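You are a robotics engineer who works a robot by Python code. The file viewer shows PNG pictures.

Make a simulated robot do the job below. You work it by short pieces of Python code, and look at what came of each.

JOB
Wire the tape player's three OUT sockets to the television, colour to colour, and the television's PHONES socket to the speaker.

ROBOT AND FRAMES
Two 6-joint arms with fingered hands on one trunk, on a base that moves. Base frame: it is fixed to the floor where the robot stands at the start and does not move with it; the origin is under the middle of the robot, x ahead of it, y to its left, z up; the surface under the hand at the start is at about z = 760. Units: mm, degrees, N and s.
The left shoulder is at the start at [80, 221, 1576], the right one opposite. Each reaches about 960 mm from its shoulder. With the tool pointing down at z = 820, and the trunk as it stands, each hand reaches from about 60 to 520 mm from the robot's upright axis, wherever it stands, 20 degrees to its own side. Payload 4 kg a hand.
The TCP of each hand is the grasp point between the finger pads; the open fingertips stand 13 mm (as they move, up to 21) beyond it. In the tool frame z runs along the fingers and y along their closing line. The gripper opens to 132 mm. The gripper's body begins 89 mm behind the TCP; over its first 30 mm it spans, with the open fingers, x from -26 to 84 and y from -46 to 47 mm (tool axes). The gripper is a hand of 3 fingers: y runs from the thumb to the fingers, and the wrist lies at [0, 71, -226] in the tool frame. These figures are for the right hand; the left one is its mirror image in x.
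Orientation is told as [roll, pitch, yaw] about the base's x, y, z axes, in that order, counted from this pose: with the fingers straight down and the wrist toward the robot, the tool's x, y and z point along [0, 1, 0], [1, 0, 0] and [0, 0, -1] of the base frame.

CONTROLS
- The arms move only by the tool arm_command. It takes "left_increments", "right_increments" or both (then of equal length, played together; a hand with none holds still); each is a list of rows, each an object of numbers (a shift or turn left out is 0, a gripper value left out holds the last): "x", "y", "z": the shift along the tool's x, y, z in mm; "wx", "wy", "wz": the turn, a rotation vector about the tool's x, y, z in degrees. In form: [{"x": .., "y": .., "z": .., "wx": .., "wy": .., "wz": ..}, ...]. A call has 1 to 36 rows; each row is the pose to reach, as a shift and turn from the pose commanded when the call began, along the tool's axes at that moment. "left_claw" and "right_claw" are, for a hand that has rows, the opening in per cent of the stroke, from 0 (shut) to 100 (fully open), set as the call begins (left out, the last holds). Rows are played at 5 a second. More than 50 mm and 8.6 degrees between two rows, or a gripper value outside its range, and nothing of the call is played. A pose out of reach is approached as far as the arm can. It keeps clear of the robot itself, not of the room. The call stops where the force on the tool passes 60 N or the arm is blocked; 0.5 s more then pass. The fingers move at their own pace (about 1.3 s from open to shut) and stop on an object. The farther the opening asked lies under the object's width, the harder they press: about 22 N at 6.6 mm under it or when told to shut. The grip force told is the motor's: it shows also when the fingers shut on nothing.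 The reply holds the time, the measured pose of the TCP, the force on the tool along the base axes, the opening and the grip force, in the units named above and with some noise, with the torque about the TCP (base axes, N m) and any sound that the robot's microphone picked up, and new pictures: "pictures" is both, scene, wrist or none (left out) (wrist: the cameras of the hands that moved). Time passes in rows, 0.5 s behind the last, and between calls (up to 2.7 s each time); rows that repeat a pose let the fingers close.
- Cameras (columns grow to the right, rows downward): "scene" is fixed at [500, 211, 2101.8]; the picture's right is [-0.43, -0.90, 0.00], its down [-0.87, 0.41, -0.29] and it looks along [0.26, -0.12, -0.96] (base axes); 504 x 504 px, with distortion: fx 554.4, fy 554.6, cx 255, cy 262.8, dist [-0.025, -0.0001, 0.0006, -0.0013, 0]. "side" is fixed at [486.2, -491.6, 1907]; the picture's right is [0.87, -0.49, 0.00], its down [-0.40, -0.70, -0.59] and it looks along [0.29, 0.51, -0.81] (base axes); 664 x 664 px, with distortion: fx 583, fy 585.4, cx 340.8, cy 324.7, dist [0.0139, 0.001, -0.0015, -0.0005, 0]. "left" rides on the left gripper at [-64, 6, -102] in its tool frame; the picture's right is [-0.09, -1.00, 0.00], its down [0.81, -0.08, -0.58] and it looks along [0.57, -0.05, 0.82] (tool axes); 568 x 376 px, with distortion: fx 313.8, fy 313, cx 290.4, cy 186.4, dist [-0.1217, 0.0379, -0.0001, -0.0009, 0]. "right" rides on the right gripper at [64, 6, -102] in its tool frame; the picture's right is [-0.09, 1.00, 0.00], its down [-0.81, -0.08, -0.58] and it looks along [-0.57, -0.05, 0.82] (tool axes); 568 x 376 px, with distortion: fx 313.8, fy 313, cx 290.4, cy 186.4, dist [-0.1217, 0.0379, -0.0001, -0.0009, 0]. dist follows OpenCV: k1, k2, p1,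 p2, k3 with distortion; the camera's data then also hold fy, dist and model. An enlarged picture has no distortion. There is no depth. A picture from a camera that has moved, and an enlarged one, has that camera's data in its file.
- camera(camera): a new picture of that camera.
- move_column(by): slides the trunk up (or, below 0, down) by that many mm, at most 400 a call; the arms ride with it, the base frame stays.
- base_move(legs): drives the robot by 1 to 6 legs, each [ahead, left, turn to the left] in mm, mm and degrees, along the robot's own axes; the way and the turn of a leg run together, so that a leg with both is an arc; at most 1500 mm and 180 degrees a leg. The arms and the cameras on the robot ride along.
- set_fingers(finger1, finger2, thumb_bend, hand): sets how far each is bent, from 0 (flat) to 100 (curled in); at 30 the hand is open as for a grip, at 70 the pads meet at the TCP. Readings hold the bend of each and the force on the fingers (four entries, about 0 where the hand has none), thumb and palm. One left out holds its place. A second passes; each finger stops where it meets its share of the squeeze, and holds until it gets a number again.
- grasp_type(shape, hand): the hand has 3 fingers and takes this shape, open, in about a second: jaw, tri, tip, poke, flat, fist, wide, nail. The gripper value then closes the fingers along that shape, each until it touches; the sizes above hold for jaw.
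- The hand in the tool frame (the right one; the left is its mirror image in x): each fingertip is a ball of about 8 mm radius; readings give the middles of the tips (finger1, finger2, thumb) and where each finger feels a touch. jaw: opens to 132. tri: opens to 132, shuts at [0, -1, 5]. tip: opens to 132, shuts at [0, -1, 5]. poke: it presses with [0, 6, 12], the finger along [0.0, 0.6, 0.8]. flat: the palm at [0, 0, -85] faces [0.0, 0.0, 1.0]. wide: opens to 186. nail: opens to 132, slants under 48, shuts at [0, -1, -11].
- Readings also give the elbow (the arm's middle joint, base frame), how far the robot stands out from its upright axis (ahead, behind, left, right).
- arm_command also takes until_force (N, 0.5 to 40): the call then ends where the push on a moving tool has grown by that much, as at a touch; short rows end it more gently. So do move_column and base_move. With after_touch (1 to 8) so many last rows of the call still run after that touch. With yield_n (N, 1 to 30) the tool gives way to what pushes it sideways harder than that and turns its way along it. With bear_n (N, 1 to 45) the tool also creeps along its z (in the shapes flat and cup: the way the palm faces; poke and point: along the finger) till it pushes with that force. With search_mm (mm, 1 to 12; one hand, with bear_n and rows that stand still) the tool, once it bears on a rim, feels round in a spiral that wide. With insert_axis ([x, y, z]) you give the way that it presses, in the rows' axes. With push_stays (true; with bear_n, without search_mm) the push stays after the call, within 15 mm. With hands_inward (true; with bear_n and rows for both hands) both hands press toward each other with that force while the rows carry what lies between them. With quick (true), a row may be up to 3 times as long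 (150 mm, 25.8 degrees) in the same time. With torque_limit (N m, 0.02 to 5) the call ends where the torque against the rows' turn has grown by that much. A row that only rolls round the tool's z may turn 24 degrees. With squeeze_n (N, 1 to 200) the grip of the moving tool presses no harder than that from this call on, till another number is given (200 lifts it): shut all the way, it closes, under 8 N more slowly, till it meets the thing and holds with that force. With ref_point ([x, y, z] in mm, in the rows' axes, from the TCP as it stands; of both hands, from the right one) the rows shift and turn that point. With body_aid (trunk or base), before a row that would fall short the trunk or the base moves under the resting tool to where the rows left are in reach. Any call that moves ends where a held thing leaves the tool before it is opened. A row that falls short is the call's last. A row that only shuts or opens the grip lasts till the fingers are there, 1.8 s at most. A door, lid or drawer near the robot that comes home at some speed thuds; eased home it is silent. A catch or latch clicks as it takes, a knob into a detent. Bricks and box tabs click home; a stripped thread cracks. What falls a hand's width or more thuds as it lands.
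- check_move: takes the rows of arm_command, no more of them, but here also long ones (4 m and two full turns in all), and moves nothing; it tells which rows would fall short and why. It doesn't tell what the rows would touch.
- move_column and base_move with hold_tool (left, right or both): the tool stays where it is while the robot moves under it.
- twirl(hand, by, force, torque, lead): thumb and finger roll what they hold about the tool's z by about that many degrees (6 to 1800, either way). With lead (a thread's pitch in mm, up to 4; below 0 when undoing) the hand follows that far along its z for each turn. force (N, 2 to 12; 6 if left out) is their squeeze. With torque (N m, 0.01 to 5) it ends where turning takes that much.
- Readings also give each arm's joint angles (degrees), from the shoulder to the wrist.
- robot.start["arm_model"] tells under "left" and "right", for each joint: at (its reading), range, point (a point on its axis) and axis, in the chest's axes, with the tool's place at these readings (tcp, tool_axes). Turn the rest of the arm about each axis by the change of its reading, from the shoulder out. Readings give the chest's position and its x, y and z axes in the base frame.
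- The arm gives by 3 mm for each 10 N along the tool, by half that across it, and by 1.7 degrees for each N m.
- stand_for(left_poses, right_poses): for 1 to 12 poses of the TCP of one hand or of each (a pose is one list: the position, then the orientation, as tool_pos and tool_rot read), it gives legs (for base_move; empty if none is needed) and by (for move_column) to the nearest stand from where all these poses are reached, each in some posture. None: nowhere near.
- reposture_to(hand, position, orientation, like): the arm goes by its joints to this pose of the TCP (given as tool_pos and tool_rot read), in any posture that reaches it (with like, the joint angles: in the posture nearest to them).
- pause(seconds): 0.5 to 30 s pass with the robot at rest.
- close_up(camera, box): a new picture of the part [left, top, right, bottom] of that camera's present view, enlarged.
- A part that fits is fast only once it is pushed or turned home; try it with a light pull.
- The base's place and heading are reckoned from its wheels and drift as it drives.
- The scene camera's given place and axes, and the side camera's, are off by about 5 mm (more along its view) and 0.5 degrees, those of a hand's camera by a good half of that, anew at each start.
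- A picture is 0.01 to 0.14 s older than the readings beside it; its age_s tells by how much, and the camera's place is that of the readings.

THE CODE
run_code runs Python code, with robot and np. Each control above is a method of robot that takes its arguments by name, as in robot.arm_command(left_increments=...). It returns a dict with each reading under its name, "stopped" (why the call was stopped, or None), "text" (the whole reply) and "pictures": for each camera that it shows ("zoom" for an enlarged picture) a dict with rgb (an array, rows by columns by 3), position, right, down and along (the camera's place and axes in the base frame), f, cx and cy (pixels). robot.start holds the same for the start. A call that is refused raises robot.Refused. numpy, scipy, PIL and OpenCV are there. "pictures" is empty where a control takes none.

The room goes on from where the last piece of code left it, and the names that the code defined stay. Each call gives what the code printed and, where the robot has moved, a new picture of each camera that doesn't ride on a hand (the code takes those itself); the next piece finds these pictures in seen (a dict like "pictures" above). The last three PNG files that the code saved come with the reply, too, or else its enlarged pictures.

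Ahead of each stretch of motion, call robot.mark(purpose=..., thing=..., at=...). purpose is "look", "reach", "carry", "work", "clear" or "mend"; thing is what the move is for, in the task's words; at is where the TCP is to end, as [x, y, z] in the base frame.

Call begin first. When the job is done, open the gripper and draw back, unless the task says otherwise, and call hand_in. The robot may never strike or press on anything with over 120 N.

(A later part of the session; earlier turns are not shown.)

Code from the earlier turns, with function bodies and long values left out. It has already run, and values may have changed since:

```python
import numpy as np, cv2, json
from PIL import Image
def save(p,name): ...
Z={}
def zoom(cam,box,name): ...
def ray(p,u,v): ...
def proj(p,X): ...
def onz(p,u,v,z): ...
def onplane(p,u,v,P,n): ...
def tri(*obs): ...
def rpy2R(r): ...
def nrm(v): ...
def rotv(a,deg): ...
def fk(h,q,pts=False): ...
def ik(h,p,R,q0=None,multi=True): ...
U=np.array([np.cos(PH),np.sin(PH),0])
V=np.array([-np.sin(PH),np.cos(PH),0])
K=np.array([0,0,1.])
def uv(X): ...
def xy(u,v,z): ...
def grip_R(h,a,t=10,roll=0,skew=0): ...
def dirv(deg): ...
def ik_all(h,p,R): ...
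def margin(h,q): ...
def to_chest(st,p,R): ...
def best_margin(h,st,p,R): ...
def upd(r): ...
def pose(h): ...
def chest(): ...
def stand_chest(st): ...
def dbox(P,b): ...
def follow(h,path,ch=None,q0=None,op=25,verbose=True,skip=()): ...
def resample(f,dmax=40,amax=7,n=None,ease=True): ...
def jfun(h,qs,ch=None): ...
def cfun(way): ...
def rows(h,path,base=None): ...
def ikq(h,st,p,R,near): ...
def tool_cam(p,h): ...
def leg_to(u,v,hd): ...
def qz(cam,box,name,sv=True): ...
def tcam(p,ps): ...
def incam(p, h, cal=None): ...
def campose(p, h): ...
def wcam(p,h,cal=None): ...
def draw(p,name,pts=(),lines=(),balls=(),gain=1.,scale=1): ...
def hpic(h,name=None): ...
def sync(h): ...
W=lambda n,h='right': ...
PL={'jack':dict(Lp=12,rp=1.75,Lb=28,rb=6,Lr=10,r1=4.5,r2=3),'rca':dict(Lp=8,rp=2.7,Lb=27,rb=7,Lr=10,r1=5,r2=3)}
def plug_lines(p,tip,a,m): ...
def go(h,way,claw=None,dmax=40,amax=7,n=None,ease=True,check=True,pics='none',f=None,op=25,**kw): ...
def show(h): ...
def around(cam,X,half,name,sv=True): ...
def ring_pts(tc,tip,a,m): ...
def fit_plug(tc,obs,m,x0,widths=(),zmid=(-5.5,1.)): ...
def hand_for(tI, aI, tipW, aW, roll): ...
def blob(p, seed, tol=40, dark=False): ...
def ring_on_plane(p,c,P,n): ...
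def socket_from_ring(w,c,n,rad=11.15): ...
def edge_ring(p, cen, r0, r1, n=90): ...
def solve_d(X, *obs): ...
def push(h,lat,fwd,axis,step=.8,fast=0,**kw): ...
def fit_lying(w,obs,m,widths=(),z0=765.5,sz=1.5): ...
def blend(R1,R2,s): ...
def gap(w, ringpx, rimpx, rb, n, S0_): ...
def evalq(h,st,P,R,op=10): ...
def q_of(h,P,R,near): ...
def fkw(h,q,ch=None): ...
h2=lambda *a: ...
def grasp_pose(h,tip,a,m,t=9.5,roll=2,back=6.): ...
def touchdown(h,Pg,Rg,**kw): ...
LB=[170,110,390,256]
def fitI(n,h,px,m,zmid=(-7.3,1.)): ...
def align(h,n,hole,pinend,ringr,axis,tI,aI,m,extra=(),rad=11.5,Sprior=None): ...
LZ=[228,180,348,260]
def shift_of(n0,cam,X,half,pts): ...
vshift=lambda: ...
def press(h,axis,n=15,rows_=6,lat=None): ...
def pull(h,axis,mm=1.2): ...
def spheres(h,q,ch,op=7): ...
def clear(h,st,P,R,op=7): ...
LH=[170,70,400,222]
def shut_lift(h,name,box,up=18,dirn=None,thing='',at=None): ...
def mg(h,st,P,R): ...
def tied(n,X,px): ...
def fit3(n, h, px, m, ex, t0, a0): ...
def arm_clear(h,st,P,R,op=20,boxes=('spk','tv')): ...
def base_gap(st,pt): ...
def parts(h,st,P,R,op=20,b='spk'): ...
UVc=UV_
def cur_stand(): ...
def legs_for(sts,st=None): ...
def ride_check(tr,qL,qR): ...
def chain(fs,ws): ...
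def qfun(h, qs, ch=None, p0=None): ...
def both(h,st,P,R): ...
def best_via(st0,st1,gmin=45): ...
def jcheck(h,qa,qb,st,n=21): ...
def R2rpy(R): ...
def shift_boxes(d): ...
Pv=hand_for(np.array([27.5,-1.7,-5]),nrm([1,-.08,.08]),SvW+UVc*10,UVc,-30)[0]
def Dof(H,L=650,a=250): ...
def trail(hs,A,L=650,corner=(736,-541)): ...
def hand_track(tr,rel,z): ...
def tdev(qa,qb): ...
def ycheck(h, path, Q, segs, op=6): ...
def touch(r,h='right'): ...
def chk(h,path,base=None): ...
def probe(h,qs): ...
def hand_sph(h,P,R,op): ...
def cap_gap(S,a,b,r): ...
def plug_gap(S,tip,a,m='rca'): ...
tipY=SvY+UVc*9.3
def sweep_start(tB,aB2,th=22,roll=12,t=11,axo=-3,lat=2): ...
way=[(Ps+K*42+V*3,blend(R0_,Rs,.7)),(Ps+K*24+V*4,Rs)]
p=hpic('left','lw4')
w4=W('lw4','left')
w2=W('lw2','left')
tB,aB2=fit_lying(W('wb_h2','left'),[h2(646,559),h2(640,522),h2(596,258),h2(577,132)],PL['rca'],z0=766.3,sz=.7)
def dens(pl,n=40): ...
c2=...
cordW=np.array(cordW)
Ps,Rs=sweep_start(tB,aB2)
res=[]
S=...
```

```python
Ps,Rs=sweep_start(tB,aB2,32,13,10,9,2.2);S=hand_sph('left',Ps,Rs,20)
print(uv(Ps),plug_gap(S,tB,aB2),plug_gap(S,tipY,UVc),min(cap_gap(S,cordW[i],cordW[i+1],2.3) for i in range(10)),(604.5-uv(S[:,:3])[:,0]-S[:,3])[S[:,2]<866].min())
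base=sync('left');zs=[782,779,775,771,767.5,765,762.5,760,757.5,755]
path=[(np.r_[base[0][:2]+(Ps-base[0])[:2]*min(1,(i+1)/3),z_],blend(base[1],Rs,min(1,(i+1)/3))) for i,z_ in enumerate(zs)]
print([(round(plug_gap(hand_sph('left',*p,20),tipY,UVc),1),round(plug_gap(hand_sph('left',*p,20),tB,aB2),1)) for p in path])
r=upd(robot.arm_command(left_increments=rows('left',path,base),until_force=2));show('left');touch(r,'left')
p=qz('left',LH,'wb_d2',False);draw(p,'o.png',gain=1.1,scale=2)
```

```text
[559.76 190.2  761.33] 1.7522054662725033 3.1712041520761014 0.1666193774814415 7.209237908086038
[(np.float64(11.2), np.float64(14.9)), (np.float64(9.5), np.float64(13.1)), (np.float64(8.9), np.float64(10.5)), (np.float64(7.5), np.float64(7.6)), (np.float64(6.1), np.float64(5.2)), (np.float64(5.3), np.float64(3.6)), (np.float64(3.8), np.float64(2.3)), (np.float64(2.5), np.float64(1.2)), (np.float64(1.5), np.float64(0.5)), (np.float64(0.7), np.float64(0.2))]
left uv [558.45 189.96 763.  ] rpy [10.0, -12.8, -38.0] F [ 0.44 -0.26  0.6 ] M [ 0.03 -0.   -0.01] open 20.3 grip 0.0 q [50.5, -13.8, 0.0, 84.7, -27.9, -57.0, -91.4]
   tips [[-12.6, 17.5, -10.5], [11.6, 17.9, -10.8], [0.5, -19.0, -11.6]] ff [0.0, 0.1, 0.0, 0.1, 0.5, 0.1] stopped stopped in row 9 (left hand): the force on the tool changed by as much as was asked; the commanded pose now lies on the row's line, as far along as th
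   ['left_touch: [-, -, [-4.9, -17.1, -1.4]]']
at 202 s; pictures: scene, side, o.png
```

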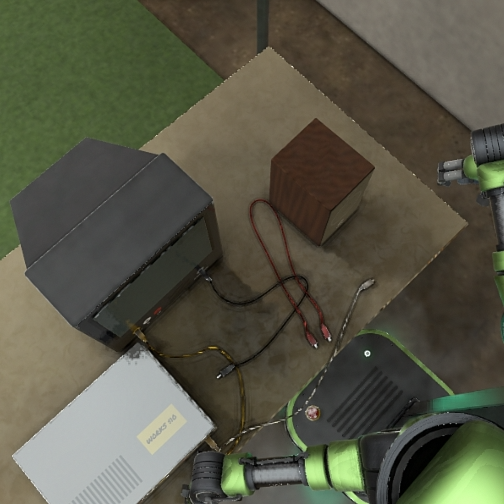

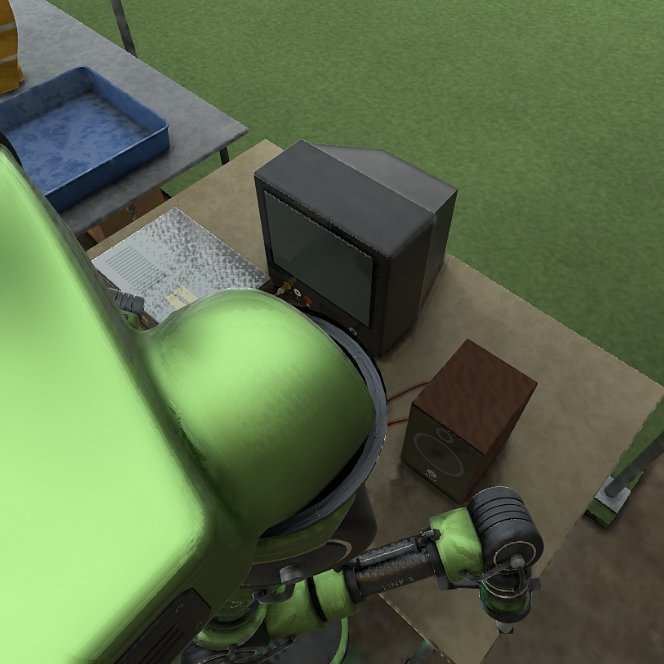

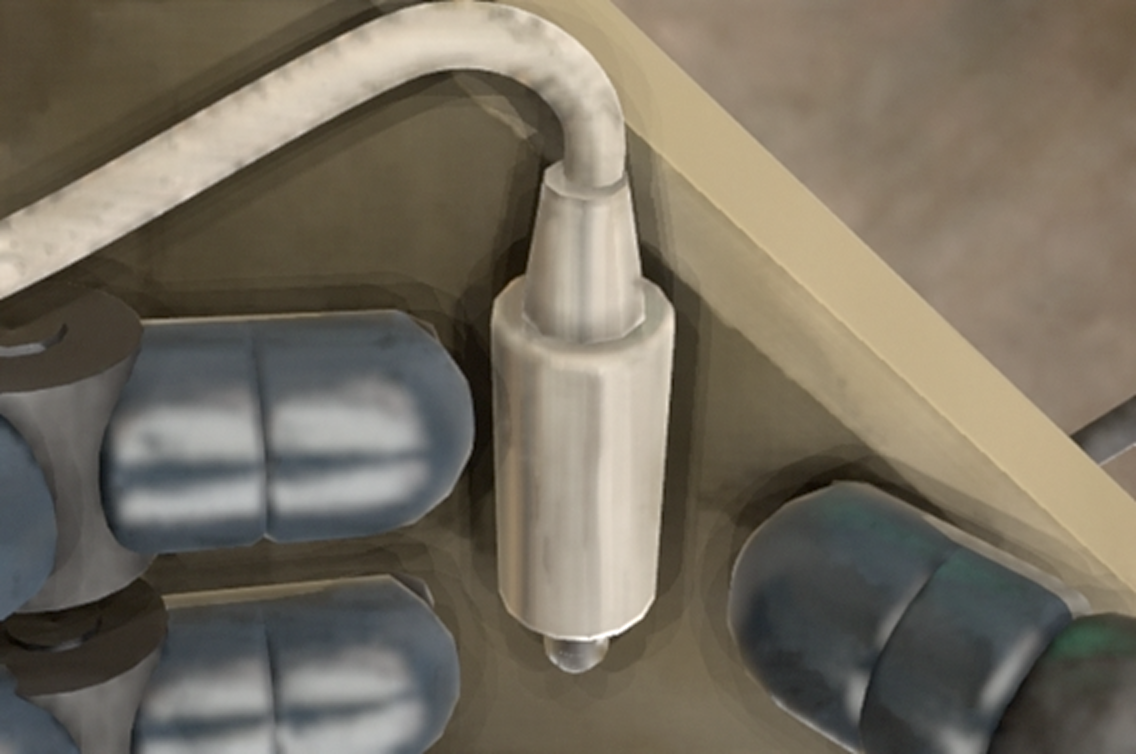

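```python
P0,R0_=sync('left');path=[]
for s in np.linspace(0,1,10)[1:]:
    R=grip_R('left',dirv(32-17*s),10,-(13-10*min(1,s*1.15)));P=xy(*(uv(P0)[:2]+np.array([7,27])*s),760);S=hand_sph('left',P,R,20);P=P+K*(760.5+2.0-(S[:,2]-S[:,3]).min());path.append((P,R))
print([(uv(p[0]).round(1).tolist(),round(float(plug_gap(hand_sph('left',*p,20),tipY,UVc)),1),round(float((lambda S:(604.5-uv(S[:,:3])[:,0]-S[:,3])[S[:,2]<866].min())(hand_sph('left',*p,20))),1)) for p in path],uv(P0))
r=upd(robot.arm_command(left_increments=rows('left',path,(P0,R0_)),until_force=5));show('left');touch(r,'left')
p=qz('left',LH,'wb_d3',False);draw(p,'o.png',gain=1.1,scale=2)
p=hpic('left','lw5');draw(p,'o2.png',gain=1.1,scale=2)
```

```text
[([559.9, 194.8, 762.9], 6.3, 7.6), ([560.7, 197.8, 762.4], 7.3, 7.4), ([561.5, 200.8, 762.0], 8.6, 7.4), ([562.2, 203.8, 761.6], 10.0, 7.5), ([563.0, 206.8, 761.1], 11.7, 7.7), ([563.8, 209.8, 760.7], 13.5, 8.0), ([564.6, 212.8, 760.8], 15.5, 8.3), ([565.4, 215.8, 761.1], 17.9, 8.9), ([566.1, 218.8, 761.1], 21.1, 9.7)] [559.13 191.78 762.93]
left uv [565.62 218.74 762.5 ] rpy [10.2, -3.0, -54.9] F [ 0.44  0.91 -0.4 ] M [ 0.    0.01 -0.02] open 19.6 grip 0.0 q [48.9, -12.9, 0.0, 82.4, -36.3, -45.8, -99.7]
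   tips [[-12.6, 17.5, -10.5], [11.6, 17.9, -10.8], [0.5, -19.0, -11.6]] ff [0.0, 0.0, 0.0, 0.0, 0.1, 0.0] stopped 
   []
at 205 s; pictures: scene, side, o.png, o2.png
```

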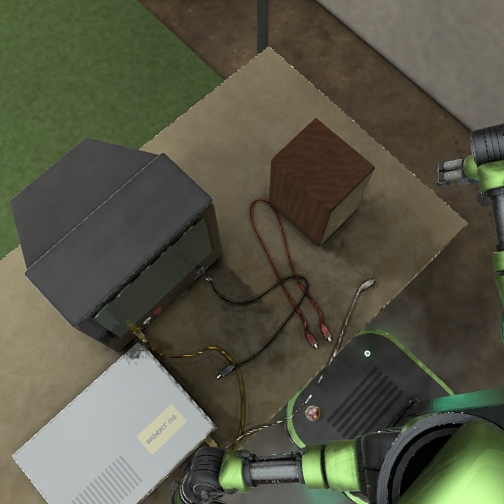

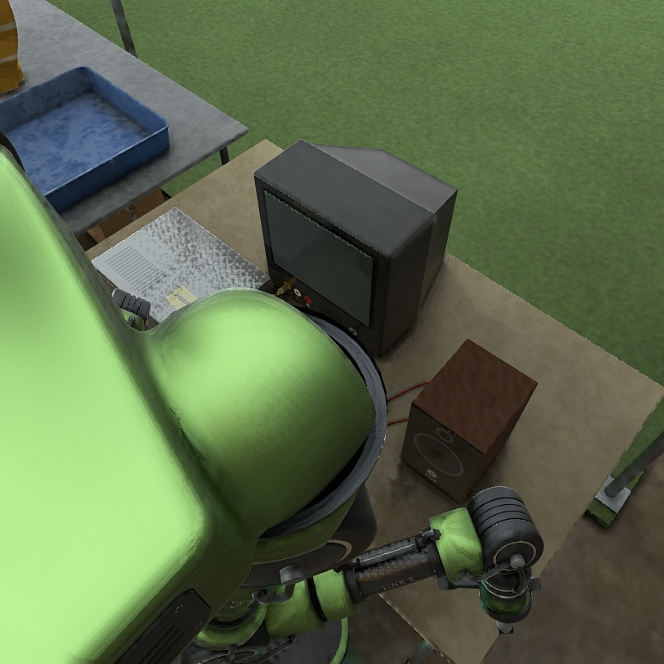

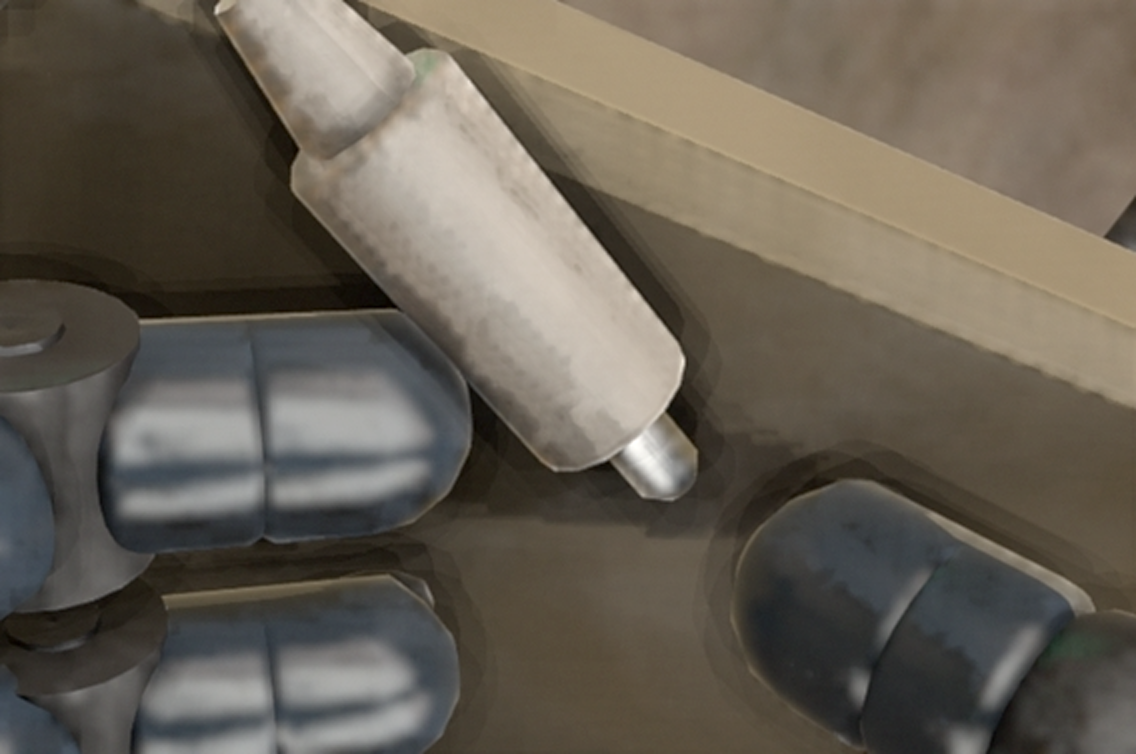

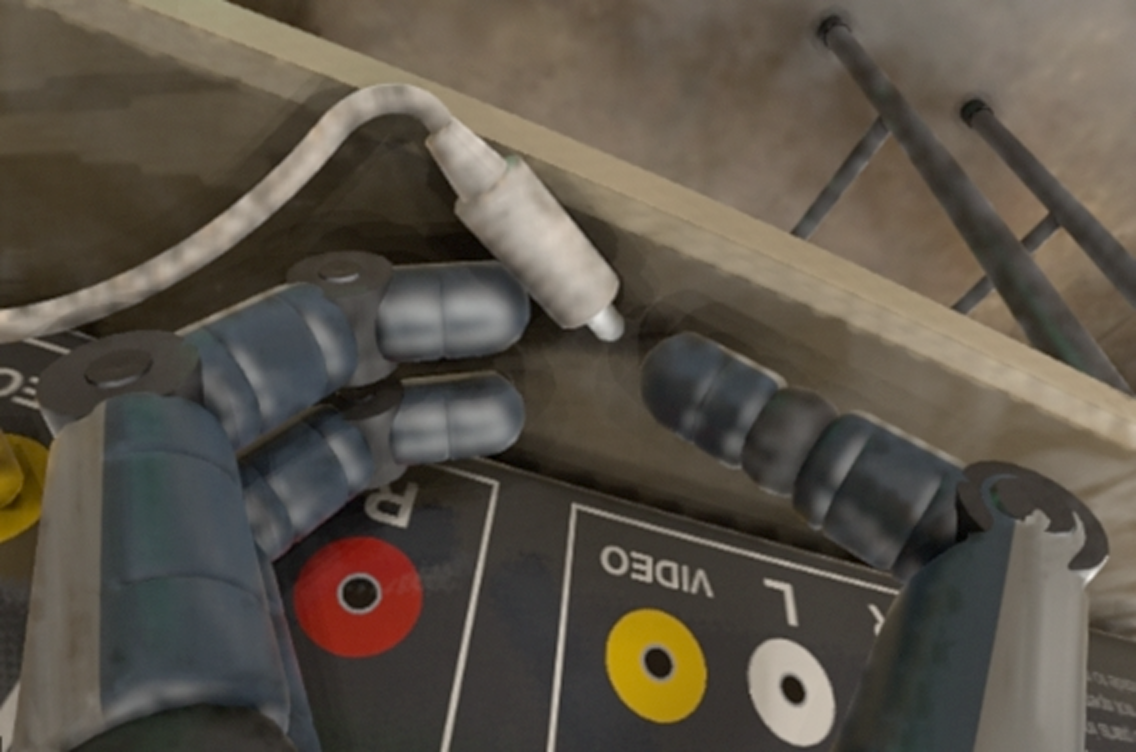

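```python
w=W('lw5','left');tB,aB2=fit_lying(w,[h2(616,339),h2(600,315),h2(487,187),h2(441,133)],PL['rca'],z0=766.3,sz=.7)
wz=W('wb_d3','left')
# axis from the two sides of the body
e1=[onz(wz,*h2(*q),766.5) for q in[(292,188),(556,470)]];e2=[onz(wz,*h2(*q),766.5) for q in[(445,52),(684,355)]]
a3=nrm(nrm(e1[1]-e1[0])+nrm(e2[1]-e2[0]));mid=(e1[1]+e2[1])/2;pin=onz(wz,*h2(668,470),766.5)
print('dir',np.degrees(np.arctan2(a3[1],a3[0]))-20,'front',uv(mid),'pin centre',uv(pin),'edge',uv(onz(wz,*h2(555,0),759)),uv(onz(wz,*h2(370,10),760)))
tB=pin+a3*2.5;aB2=a3
for sk in(0,5,9):
  for t in(8,11):
    a_=rotv(K,-sk)@aB2;c_=tB-aB2*27;Pg,Rg=grasp_pose('left',c_+a_*27,a_,PL['rca'],t,2.5,6.);S=hand_sph('left',Pg+K*1,Rg,20)
    print(sk,t,uv(Pg).round(1),'plug %.1f yel %.1f vcr %.1f'%(plug_gap(S,tB,aB2),plug_gap(S,tipY,UVc),(604.5-uv(S[:,:3])[:,0]-S[:,3])[S[:,2]<866].min()),'thumb',uv(Pg+Rg@[0,-19,-11]).round(1),both('left',cur_stand(),Pg,Rg)[0])
```

```text
tip [557.97 223.42 766.94] dir 55.6 res [ 0.4 -0.7 -1.4 -1.   0.7  0.6  0.3  0.4  0.9]
dir 55.900806397373074 front [553.53 216.78 766.5 ] pin centre [557.03 222.26 766.5 ] edge [529.02 202.59 759.  ] [533.71 191.58 760.  ]
0 8 [544.4 201.7 759. ] plug 3.2 yel 12.7 vcr 2.1 thumb [527.4 211.3 769.1] ([42, -9, 79, -40, -76, -61], 39)
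0 11 [544.7 202.2 759. ] plug 3.2 yel 11.4 vcr 3.0 thumb [527.5 211.4 769. ] ([41, -11, 80, -41, -74, -58], 41)
5 8 [544.3 201.6 759. ] plug 3.3 yel 10.0 vcr 4.4 thumb [528.3 212.7 769.1] ([42, -10, 79, -40, -73, -65], 42)
5 11 [544.8 202.1 759. ] plug 3.2 yel 8.9 vcr 5.5 thumb [528.3 212.7 769. ] ([42, -12, 80, -42, -71, -62], 44)
9 8 [544.3 201.5 759. ] plug 3.2 yel 8.6 vcr 6.6 thumb [529.  213.7 769.1] ([43, -11, 80, -41, -70, -68], 45)
9 11 [544.8 202.  759. ] plug 3.2 yel 7.8 vcr 7.7 thumb [529.1 213.7 769. ] ([42, -12, 81, -42, -68, -65], 47)
at 205 s; pictures: none, as the robot has not moved
```

```python
def gp_skew(h,tip,a,m,t,roll,back,sk):
    a_=rotv(K,sk)@a;c_=tip-a*(m['Lp']+back+11);return grasp_pose(h,c_+a_*(m['Lp']+back+11),a_,m,t,roll,back)
Pg,Rg=gp_skew('left',tB,aB2,PL['rca'],10,2,6.,-5)
P0,R0_=sync('left');way=[(P0+K*15+U*1,R0_),(Pg+K*20,Rg)]
path=resample(cfun([(P0,R0_)]+way),9,7);print([(round(float(plug_gap(hand_sph('left',*p,20),tB,aB2)),1),round(float((lambda S:(604.5-uv(S[:,:3])[:,0]-S[:,3])[S[:,2]<866].min())(hand_sph('left',*p,20))),1)) for p in path]);c=chk('left',path);print(c)
if 'every row' in c:
    r=go('left',way,dmax=9,amax=7,check=False)
    p=qz('left',LH,'wb_h3',False);draw(p,'o.png',gain=1.1,scale=2)
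```

```text
[(1.4, 9.7), (7.2, 9.2), (10.7, 5.6), (12.4, 2.0), (12.9, 0.1), (11.9, -0.0), (12.9, 1.6), (13.8, 3.7), (14.0, 4.9)]
every row is in reach
left uv [544.75 199.09 779.5 ] rpy [10.1, -2.1, -19.4] F [ 0.38 -0.14  0.5 ] M [-0.01  0.01 -0.02] open 19.6 grip 0.1 q [42.0, -13.5, 0.0, 86.0, -40.6, -74.1, -65.5]
   tips [[-12.6, 17.5, -10.5], [11.6, 17.9, -10.8], [0.5, -19.0, -11.6]] ff [0.0, 0.1, 0.0, 0.0, 0.0, 0.0] stopped 
   []
at 207 s; pictures: scene, side, o.png
```

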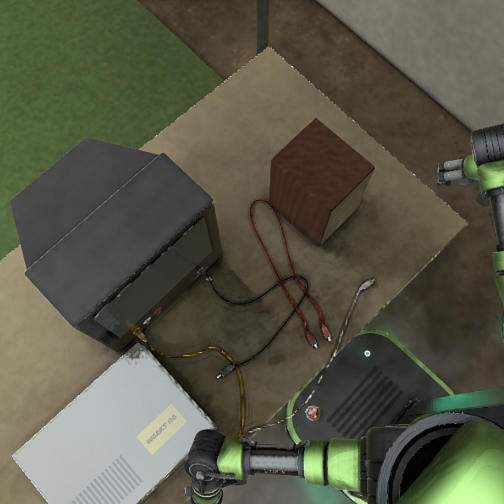

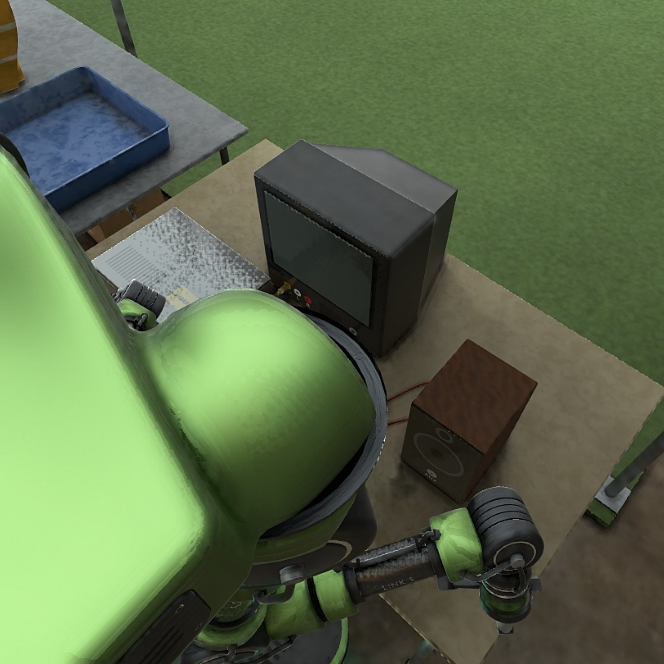

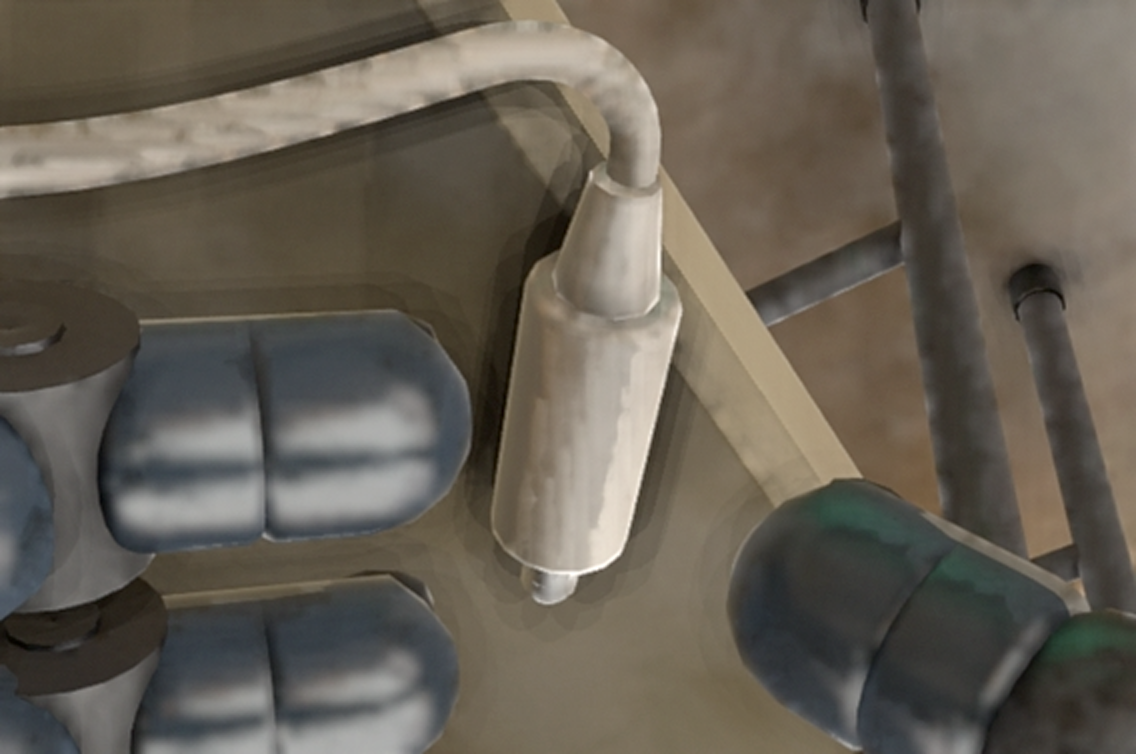

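```python
tB,aB2=fit_lying(W('wb_h3','left'),[h2(548,604),h2(553,573),h2(610,318),h2(627,196)],PL['rca'],z0=766.3,sz=.7)
def vgap(P,R,op=20):
    S=hand_sph('left',P,R,op);return round(float((604.5-uv(S[:,:3])[:,0]-S[:,3])[S[:,2]<866].min()),1)
Pg,Rg=gp_skew('left',tB,aB2,PL['rca'],10,2,5.8,-1);S=hand_sph('left',Pg+K,Rg,20)
print(uv(Pg),'plug',plug_gap(S,tB,aB2),'yel',plug_gap(S,tipY,UVc),'vcr',vgap(Pg,Rg),'thumb',uv(Pg+Rg@[0,-19,-11]))
if plug_gap(S,tipY,UVc)>2 and vgap(Pg,Rg)>2:
    touchdown('left',Pg,Rg)
    p=qz('left',LB,'wb_d4',False);draw(incam(p,'left'),'o.png',gain=1.1,scale=2)
```

```text
tip [562.82 218.12 767.41] dir 46.8 res [ 0.1 -0.5  0.8 -1.8 -1.5  0.1  0.8  1.3  1.6]
[545.7 198.5 759. ] plug 3.067763465705827 yel 4.116081996407171 vcr 6.6 thumb [530.49 210.64 769.16]
left uv [546.68 197.11 758.3 ] rpy [9.9, -2.2, -24.0] F [0.04 0.41 0.9 ] M [ 0.02 -0.02  0.02] open 19.7 grip 0.1 q [41.8, -13.0, 0.0, 81.9, -41.8, -68.7, -66.5]
   tips [[-12.6, 17.5, -10.5], [11.6, 17.9, -10.8], [0.5, -19.0, -11.6]] ff [0.5, 0.0, 0.1, 0.0, 0.0, 0.1] stopped stopped in row 9 (left hand): the force on the tool changed by as much as was asked; the commanded pose now lies on the row's line, as far along as th
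   ['left_touch: [[-15.6, 13.4, -3.3], -, -]']
left uv [546.66 197.33 758.3 ] rpy [9.8, -2.2, -24.0] F [ 0.65 -0.56  3.3 ] M [-0.02 -0.   -0.01] open 19.4 grip 0.1 q [42.0, -12.9, 0.0, 81.7, -41.8, -68.6, -66.7]
   tips [[-12.6, 17.5, -10.5], [11.6, 17.9, -10.8], [0.5, -19.0, -11.6]] ff [3.2, 0.1, 0.0, 0.0, 0.0, 0.2] stopped 
   ['left_mean force: [0.64, -0.38, 2.56]', 'left_touch: [[-15.4, 12.1, -3.0], -, -]']
[546.42 197.69 758.1 ]
at 210 s; pictures: scene, side, o.png
```

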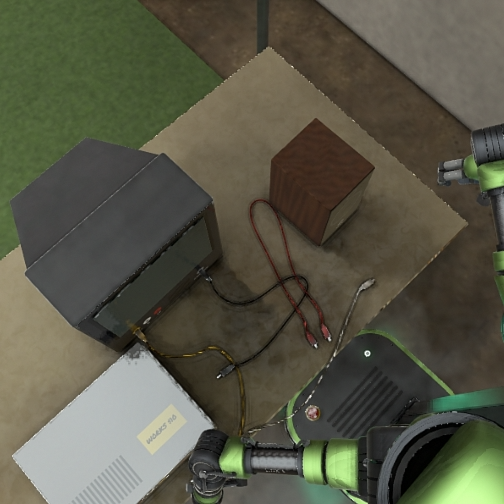

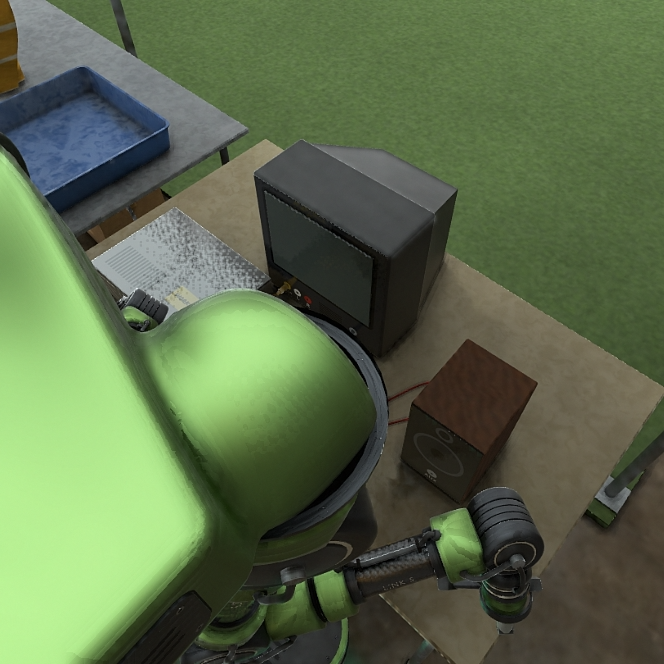

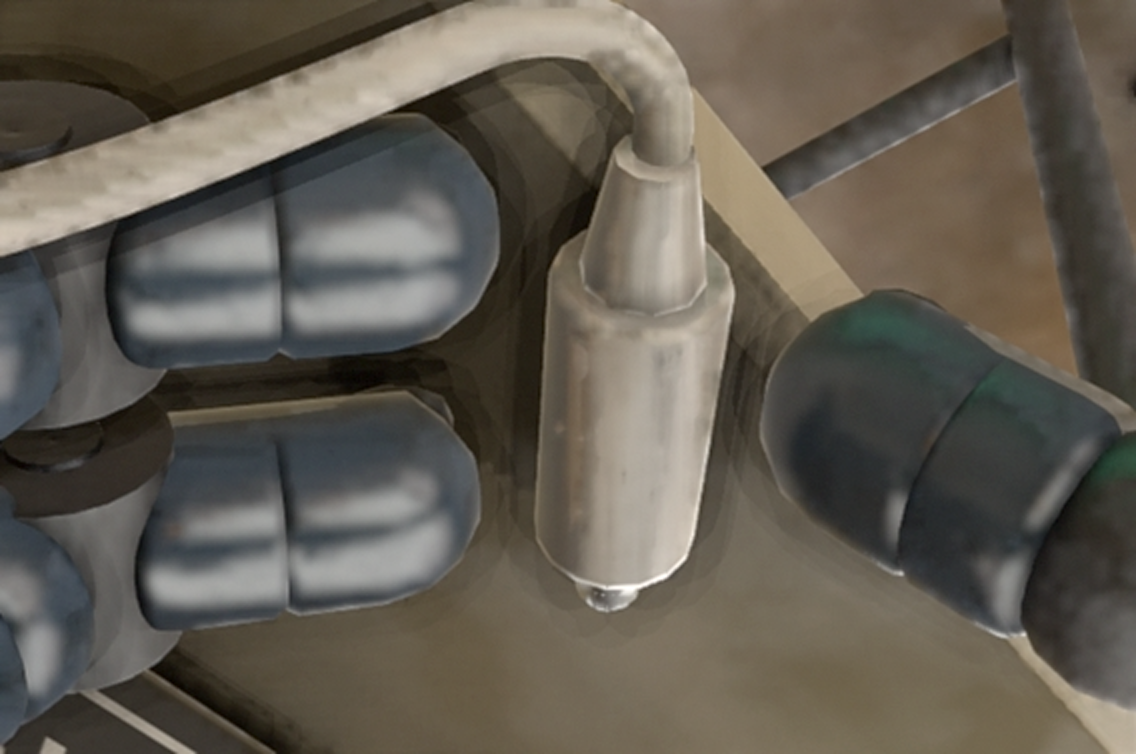

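```python
t_,a_=fitI('wb_d4','left',[(607,611),(611,586),(643,314),(656,180)],'rca',zmid=(-7.5,1.))
shut_lift('left','wb_g2',LB,up=20,dirn=V*2,thing='white plug to the tape player OUT L socket',at=Pv)
```

```text
tip [27.8  -1.16 -3.84] nose-down 8.6 yaw -0.8 mid [ 0.   -0.76 -8.04] res [ 0.2  0.7 -0.1 -0.9 -0.5 -0.4  0.3  0.5 -0.5]
   front finger 6.5 behind the face; rear finger 3.7 beyond the rim
left uv [547.25 198.08 757.7 ] rpy [9.9, -2.2, -24.0] F [0.12 0.91 4.1 ] M [-0.08  0.04 -0.02] open 8.0 grip 21.9 q [41.9, -12.8, 0.0, 81.4, -41.9, -68.4, -66.4]
   tips [[-12.2, 10.7, -11.4], [11.8, 11.7, -10.9], [-0.7, -9.8, -15.4]] ff [13.5, 8.2, 0.0, 0.1, 17.2, 0.0] stopped 
   ['left_mean force: [-0.32, 0.02, 2.07]', 'left_touch: [[-10.5, 5.9, -9.2], [10.5, 5.8, -8.4], [0.3, -5.1, -12.0]]']
left uv [546.5  199.52 776.5 ] rpy [9.9, -2.1, -24.0] F [-0.21  0.29 -0.5 ] M [-0.01  0.   -0.04] open 8.2 grip 22.2 q [42.1, -13.9, 0.0, 85.7, -41.2, -70.6, -68.8]
   tips [[-12.9, 12.5, -12.1], [11.8, 11.7, -10.9], [-0.7, -9.8, -15.4]] ff [8.6, 8.6, 0.0, 0.0, 15.8, 0.0] stopped 
   ['left_touch: [[-9.4, 7.6, -10.8], [10.2, 6.2, -8.2], [-0.4, -4.7, -11.7]]']
at 213 s; pictures: scene, side, o.png
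```

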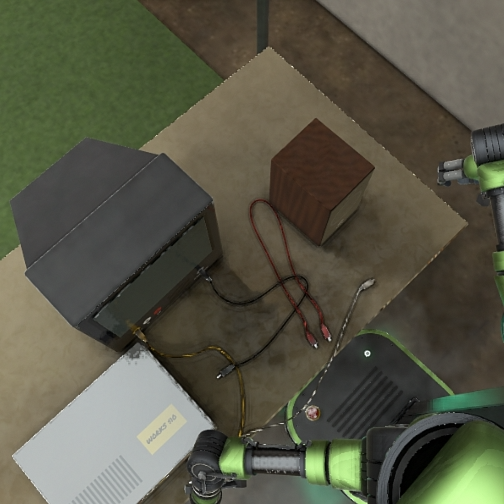

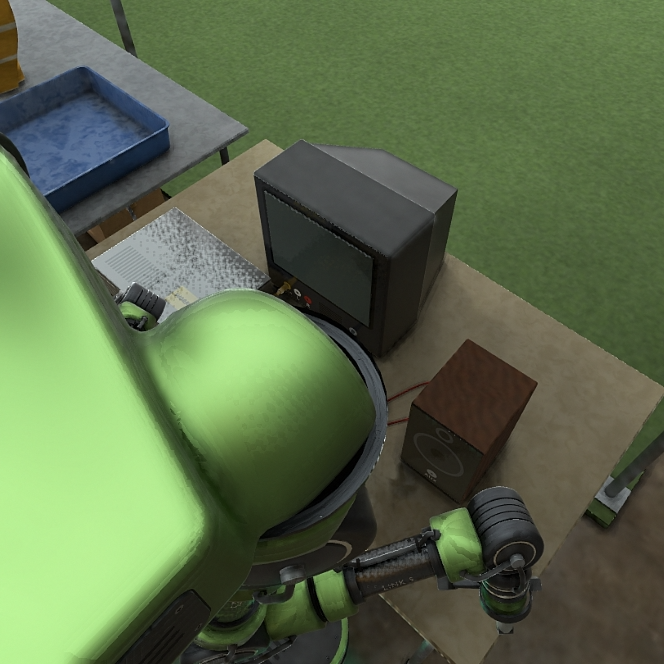

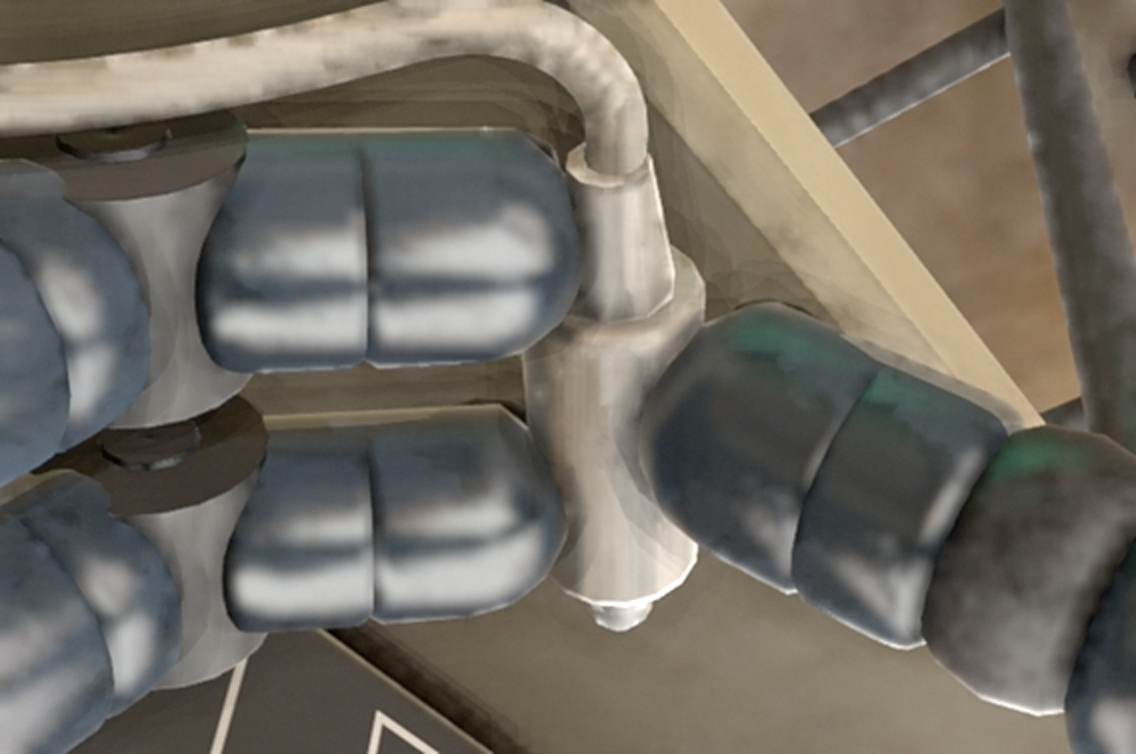

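```python
tI,aI=fitI('wb_g2','left',[(622,631),(621,603),(617,324),(610,187)],'rca',zmid=(-9,.8))
obsR=[(W('lv1','left'),*h2(696,392)),(W('lw4','left'),*h2(473,530)),(W('lw5','left'),*h2(358,593))]
XR,e=tri(*obsR);print('R',uv(XR),e)
XI,e=tri((W('lw4','left'),*h2(685,632)),(W('lw5','left'),*h2(657,663)),(W('wv_a','left'),*h2(0,0)) if False else (W('lw2','left'),*h2(1012,577)));print('IN video',uv(XI),e)
SvR=XR;SvW=XR-np.cross(K,UVc)*34;SvY=XR-np.cross(K,UVc)*68;tipY=SvY+UVc*9.3;print(uv(SvW))
P0,R0_=sync('left');P2,R2=hand_for(tI,aI,SvW-UVc*6,UVc,-28)
way=[(xy(553,182,803),blend(R0_,R2,.55)),(P2-UVc*5+K*2+V*3,blend(R0_,R2,.95)),(P2,R2)]
path=resample(cfun([(P0,R0_)]+way),14,7);Q=follow('left',path,op=8);g=[(round(float(plug_gap(hand_sph('left',*p,8),tipY,UVc)),1),vgap(*p,8),round(float(604-uv(p[0]+p[1]@tI)[0]),1)) for p in path];print(g);c=chk('left',path);print(c)
if 'every row' in c and np.min(g)>3:
    r=go('left',way,dmax=14,amax=7,check=False)
    p=qz('left',LB,'wv_a2',False);draw(incam(p,'left'),'o.png',gain=1.2,scale=2)
    p=qz('left',LZ,'wv_g',False);draw(p,'o2.png',gain=1.2,scale=2)
    around('scene',SvW-UVc*22,16,'c_g')
```

```text
tip [28.16 -2.34 -5.79] nose-down 7.1 yaw -6.2 mid [ 0.    0.73 -9.32] res [ 0.1  0.5  0.2 -0.7 -0.9 -0.4  0.6  0.5 -0.4]
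   front finger 7.6 behind the face; rear finger 4.7 beyond the rim
R [604.79 192.12 805.43] [1.7, 1.7, 0.4]
IN video [608.26 254.82 804.7 ] [1.2, 0.3, 0.9]
[603.9  158.13 805.43]
  left 10 rows; joint margin 23 at row 9 min|q6| 60 end [  56.  -10.   87.    1.  -61. -149.] {'vcr:tip': (15, 9), 'vcr:finger': (8, 0), 'table:tip': (22, 0), 'table:finger': (30, 0)}
[(16.1, 9.5, 39.0), (21.2, 13.3, 36.2), (24.2, 16.7, 33.2), (25.7, 19.9, 30.0), (26.3, 22.8, 26.8), (24.2, 25.1, 23.4), (19.2, 24.9, 19.3), (15.0, 23.7, 14.5), (11.7, 20.3, 10.1), (9.1, 16.7, 6.1)]
every row is in reach
left uv [569.64 156.09 797.6 ] rpy [10.5, -27.1, -78.5] F [ 0.11  0.6  -0.3 ] M [ 0.01 -0.01  0.  ] open 8.1 grip 21.7 q [56.4, -10.3, 0.0, 87.3, 2.0, -61.5, -150.0]
   tips [[-11.3, 12.3, -11.0], [11.8, 11.7, -10.9], [0.2, -9.1, -15.0]] ff [8.4, 8.6, 0.0, 0.1, 15.7, 0.0] stopped 
   ['left_touch: [[-10.1, 6.4, -10.6], [10.3, 6.3, -8.0], [0.6, -4.3, -12.4]]']
at 215 s; pictures: scene, side, o.png, o2.png, c_g.png
```

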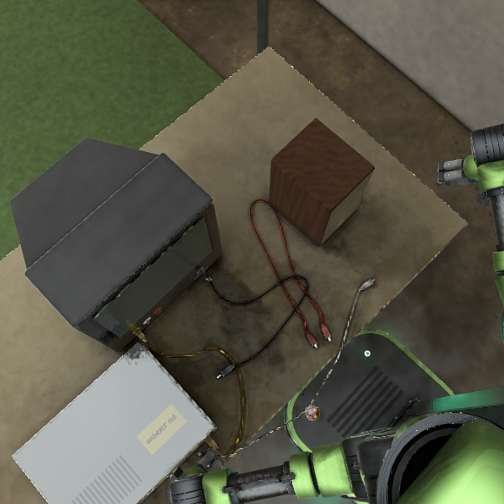

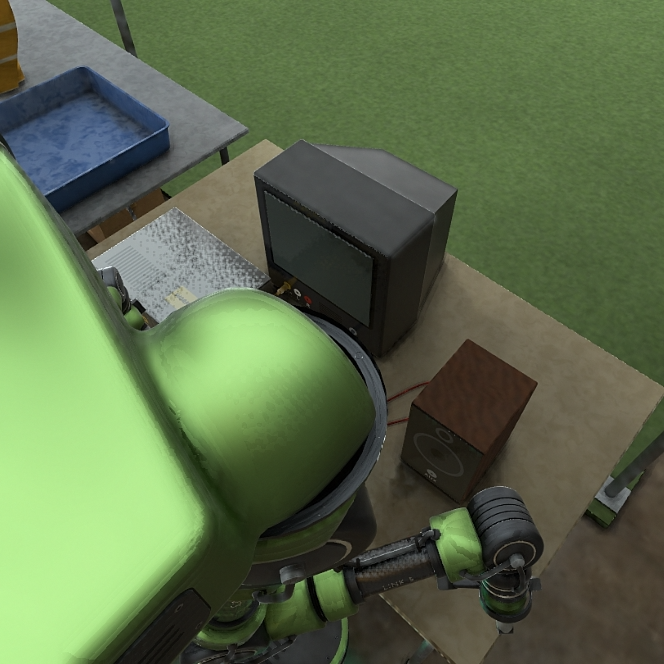

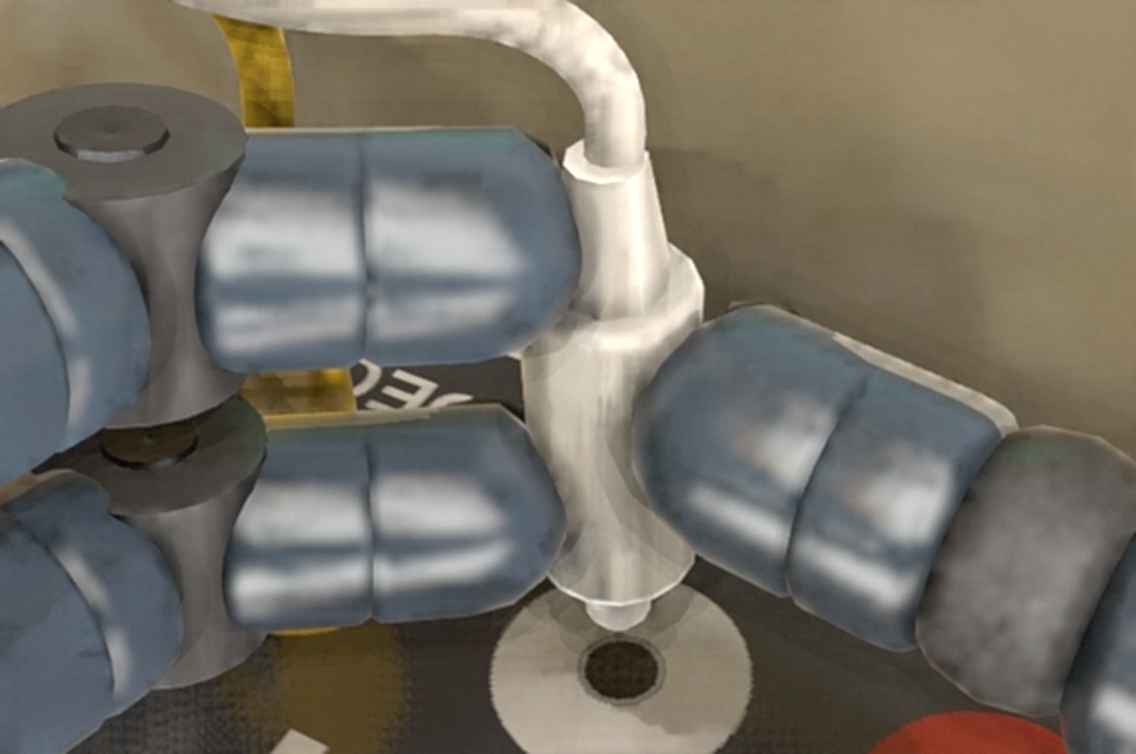

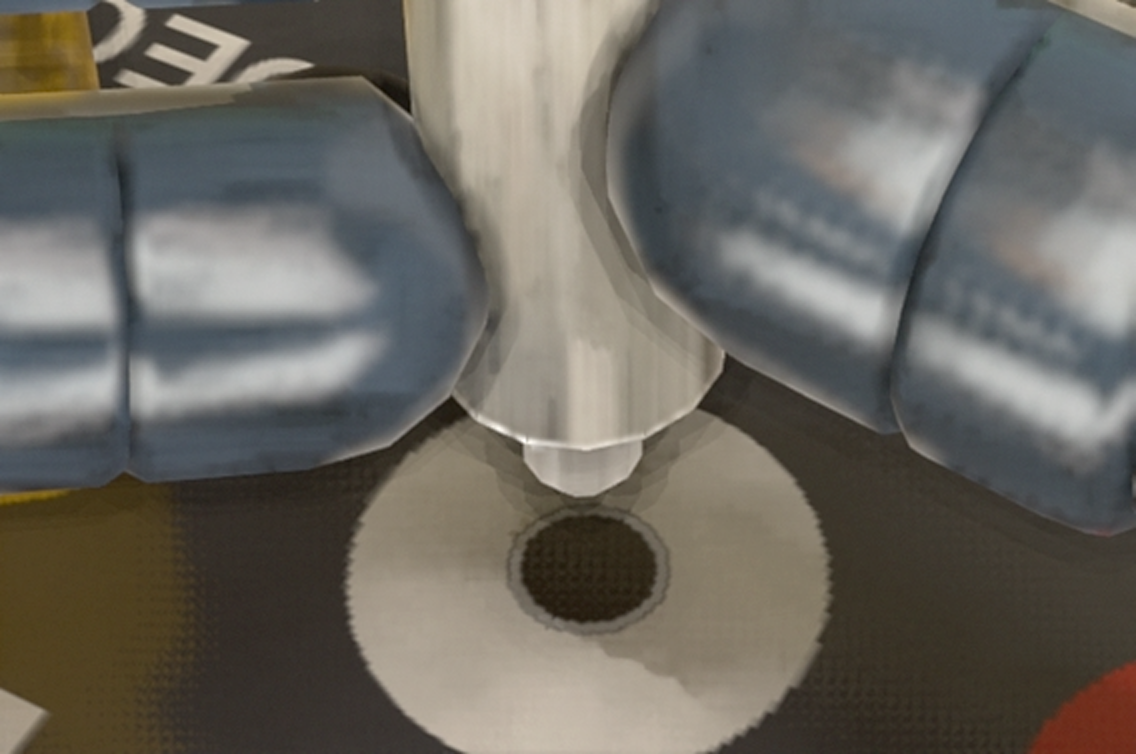

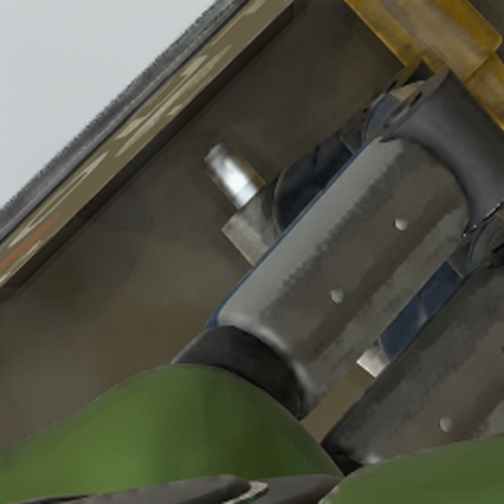

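```python
tI,aI=fitI('wv_a2','left',[(618,631),(618,604),(614,322),(606,183)],'rca',zmid=(-9,.8))
im=cv2.resize(Z['c_g']['rgb'][60:220,110:290],None,fx=5,fy=5,interpolation=cv2.INTER_CUBIC);Image.fromarray(np.clip(im*1.5,0,255).astype(np.uint8)).save('o.png')
d0,Sw=align('left','wv_g',(588,569),(582,497),None,UVc,tI,aI,'rca',Sprior=SvW)
d1,Sw1=align('left','wv_g',(588,569),(582,497),(85,135),UVc,tI,aI,'rca',[(Z['c_g'],(220,158),(163,108),.35)],rad=11.6)
```

```text
tip [27.93 -2.02 -6.17] nose-down 6.8 yaw -6.1 mid [ 0.    0.98 -9.51] res [ 0.3  0.8  0.  -1.1 -1.2 -0.6  0.8  0.7 -0.6]
   front finger 7.3 behind the face; rear finger 4.4 beyond the rim
socket [603.93 159.24 805.96] fit 0.00 n=0 d by plug fit [8.43 0.22 0.58] plug axis [ 1.   -0.03  0.01]
depth corr [0. 0.] res [0. 0.] socket [603.93 159.24 805.96] d [8.43 0.22 0.58]
socket [601.73 160.14 807.46] fit 0.88 n=47 d by plug fit [6.23 1.12 2.07] plug axis [ 1.   -0.03  0.01]
depth corr [ 3.71 -1.12] res [ 1.9 -0.7  5.4 -1.2] socket [604.63 158.95 805.48] d [ 9.98 -0.45 -0.54]
at 215 s; pictures: o.png
```

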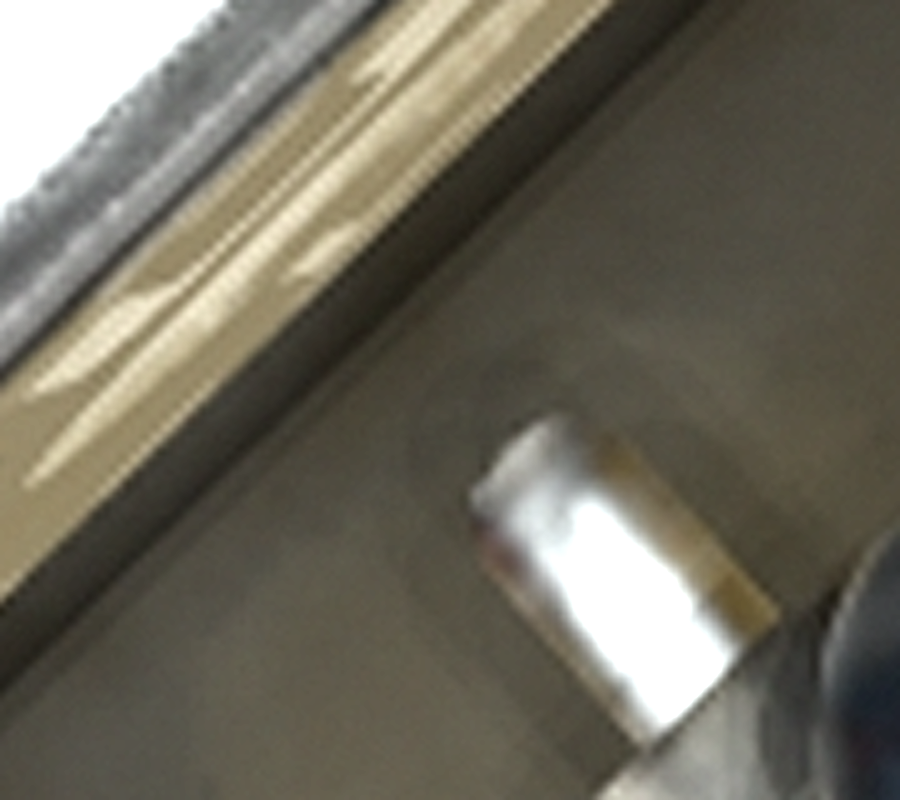

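```python
d1,Sw1=align('left','wv_g',(588,569),(582,497),(85,135),UVc,tI,aI,'rca',[(Z['c_g'],(224,162.8),(172.5,106.4),.35)],rad=11.6)
P,R=sync('left')
robot.mark(purpose='work',thing='press the white plug into the tape player OUT L socket',at=[float(x) for x in P+UVc*18])
r=push('left',-V*0.3-K*0.8,11+9,UVc,step=.7,fast=7,until_force=5)
p=qz('left',LZ,'wv_h',False);draw(p,'o.png',gain=1.2,scale=2)
P,R=sync('left');print('tip',uv(P+R@tI))
```

```text
socket [601.73 160.14 807.46] fit 0.88 n=47 d by plug fit [6.23 1.12 2.07] plug axis [ 1.   -0.03  0.01]
depth corr [ 3.88 -1.72] res [ 1.9 -1.1  2.6 -0.4] socket [604.77 158.9  805.39] d [10.57 -0.71 -0.97]
left uv [581.79 154.96 795.3 ] rpy [10.7, -27.1, -78.4] F [-2.09 -0.2   0.2 ] M [-0.02 -0.06  0.03] open 8.2 grip 22.3 q [54.5, -9.4, 0.0, 86.2, 1.6, -61.2, -147.9]
   tips [[-11.3, 12.3, -11.0], [11.8, 11.7, -10.9], [0.2, -9.1, -15.0]] ff [9.0, 8.8, 0.0, 0.0, 15.8, 0.0] stopped stopped in row 15 (left hand): the force on the tool changed by as much as was asked; the commanded pose now lies on the row's line, as far along as t
   ['left_touch: [[-9.5, 6.8, -11.3], [10.5, 5.9, -8.1], [-0.2, -3.5, -11.2]]']
moved [11.18 -0.39 -1.01]
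tip [609.25 158.68 804.58]
at 219 s; pictures: scene, side, o.png
```

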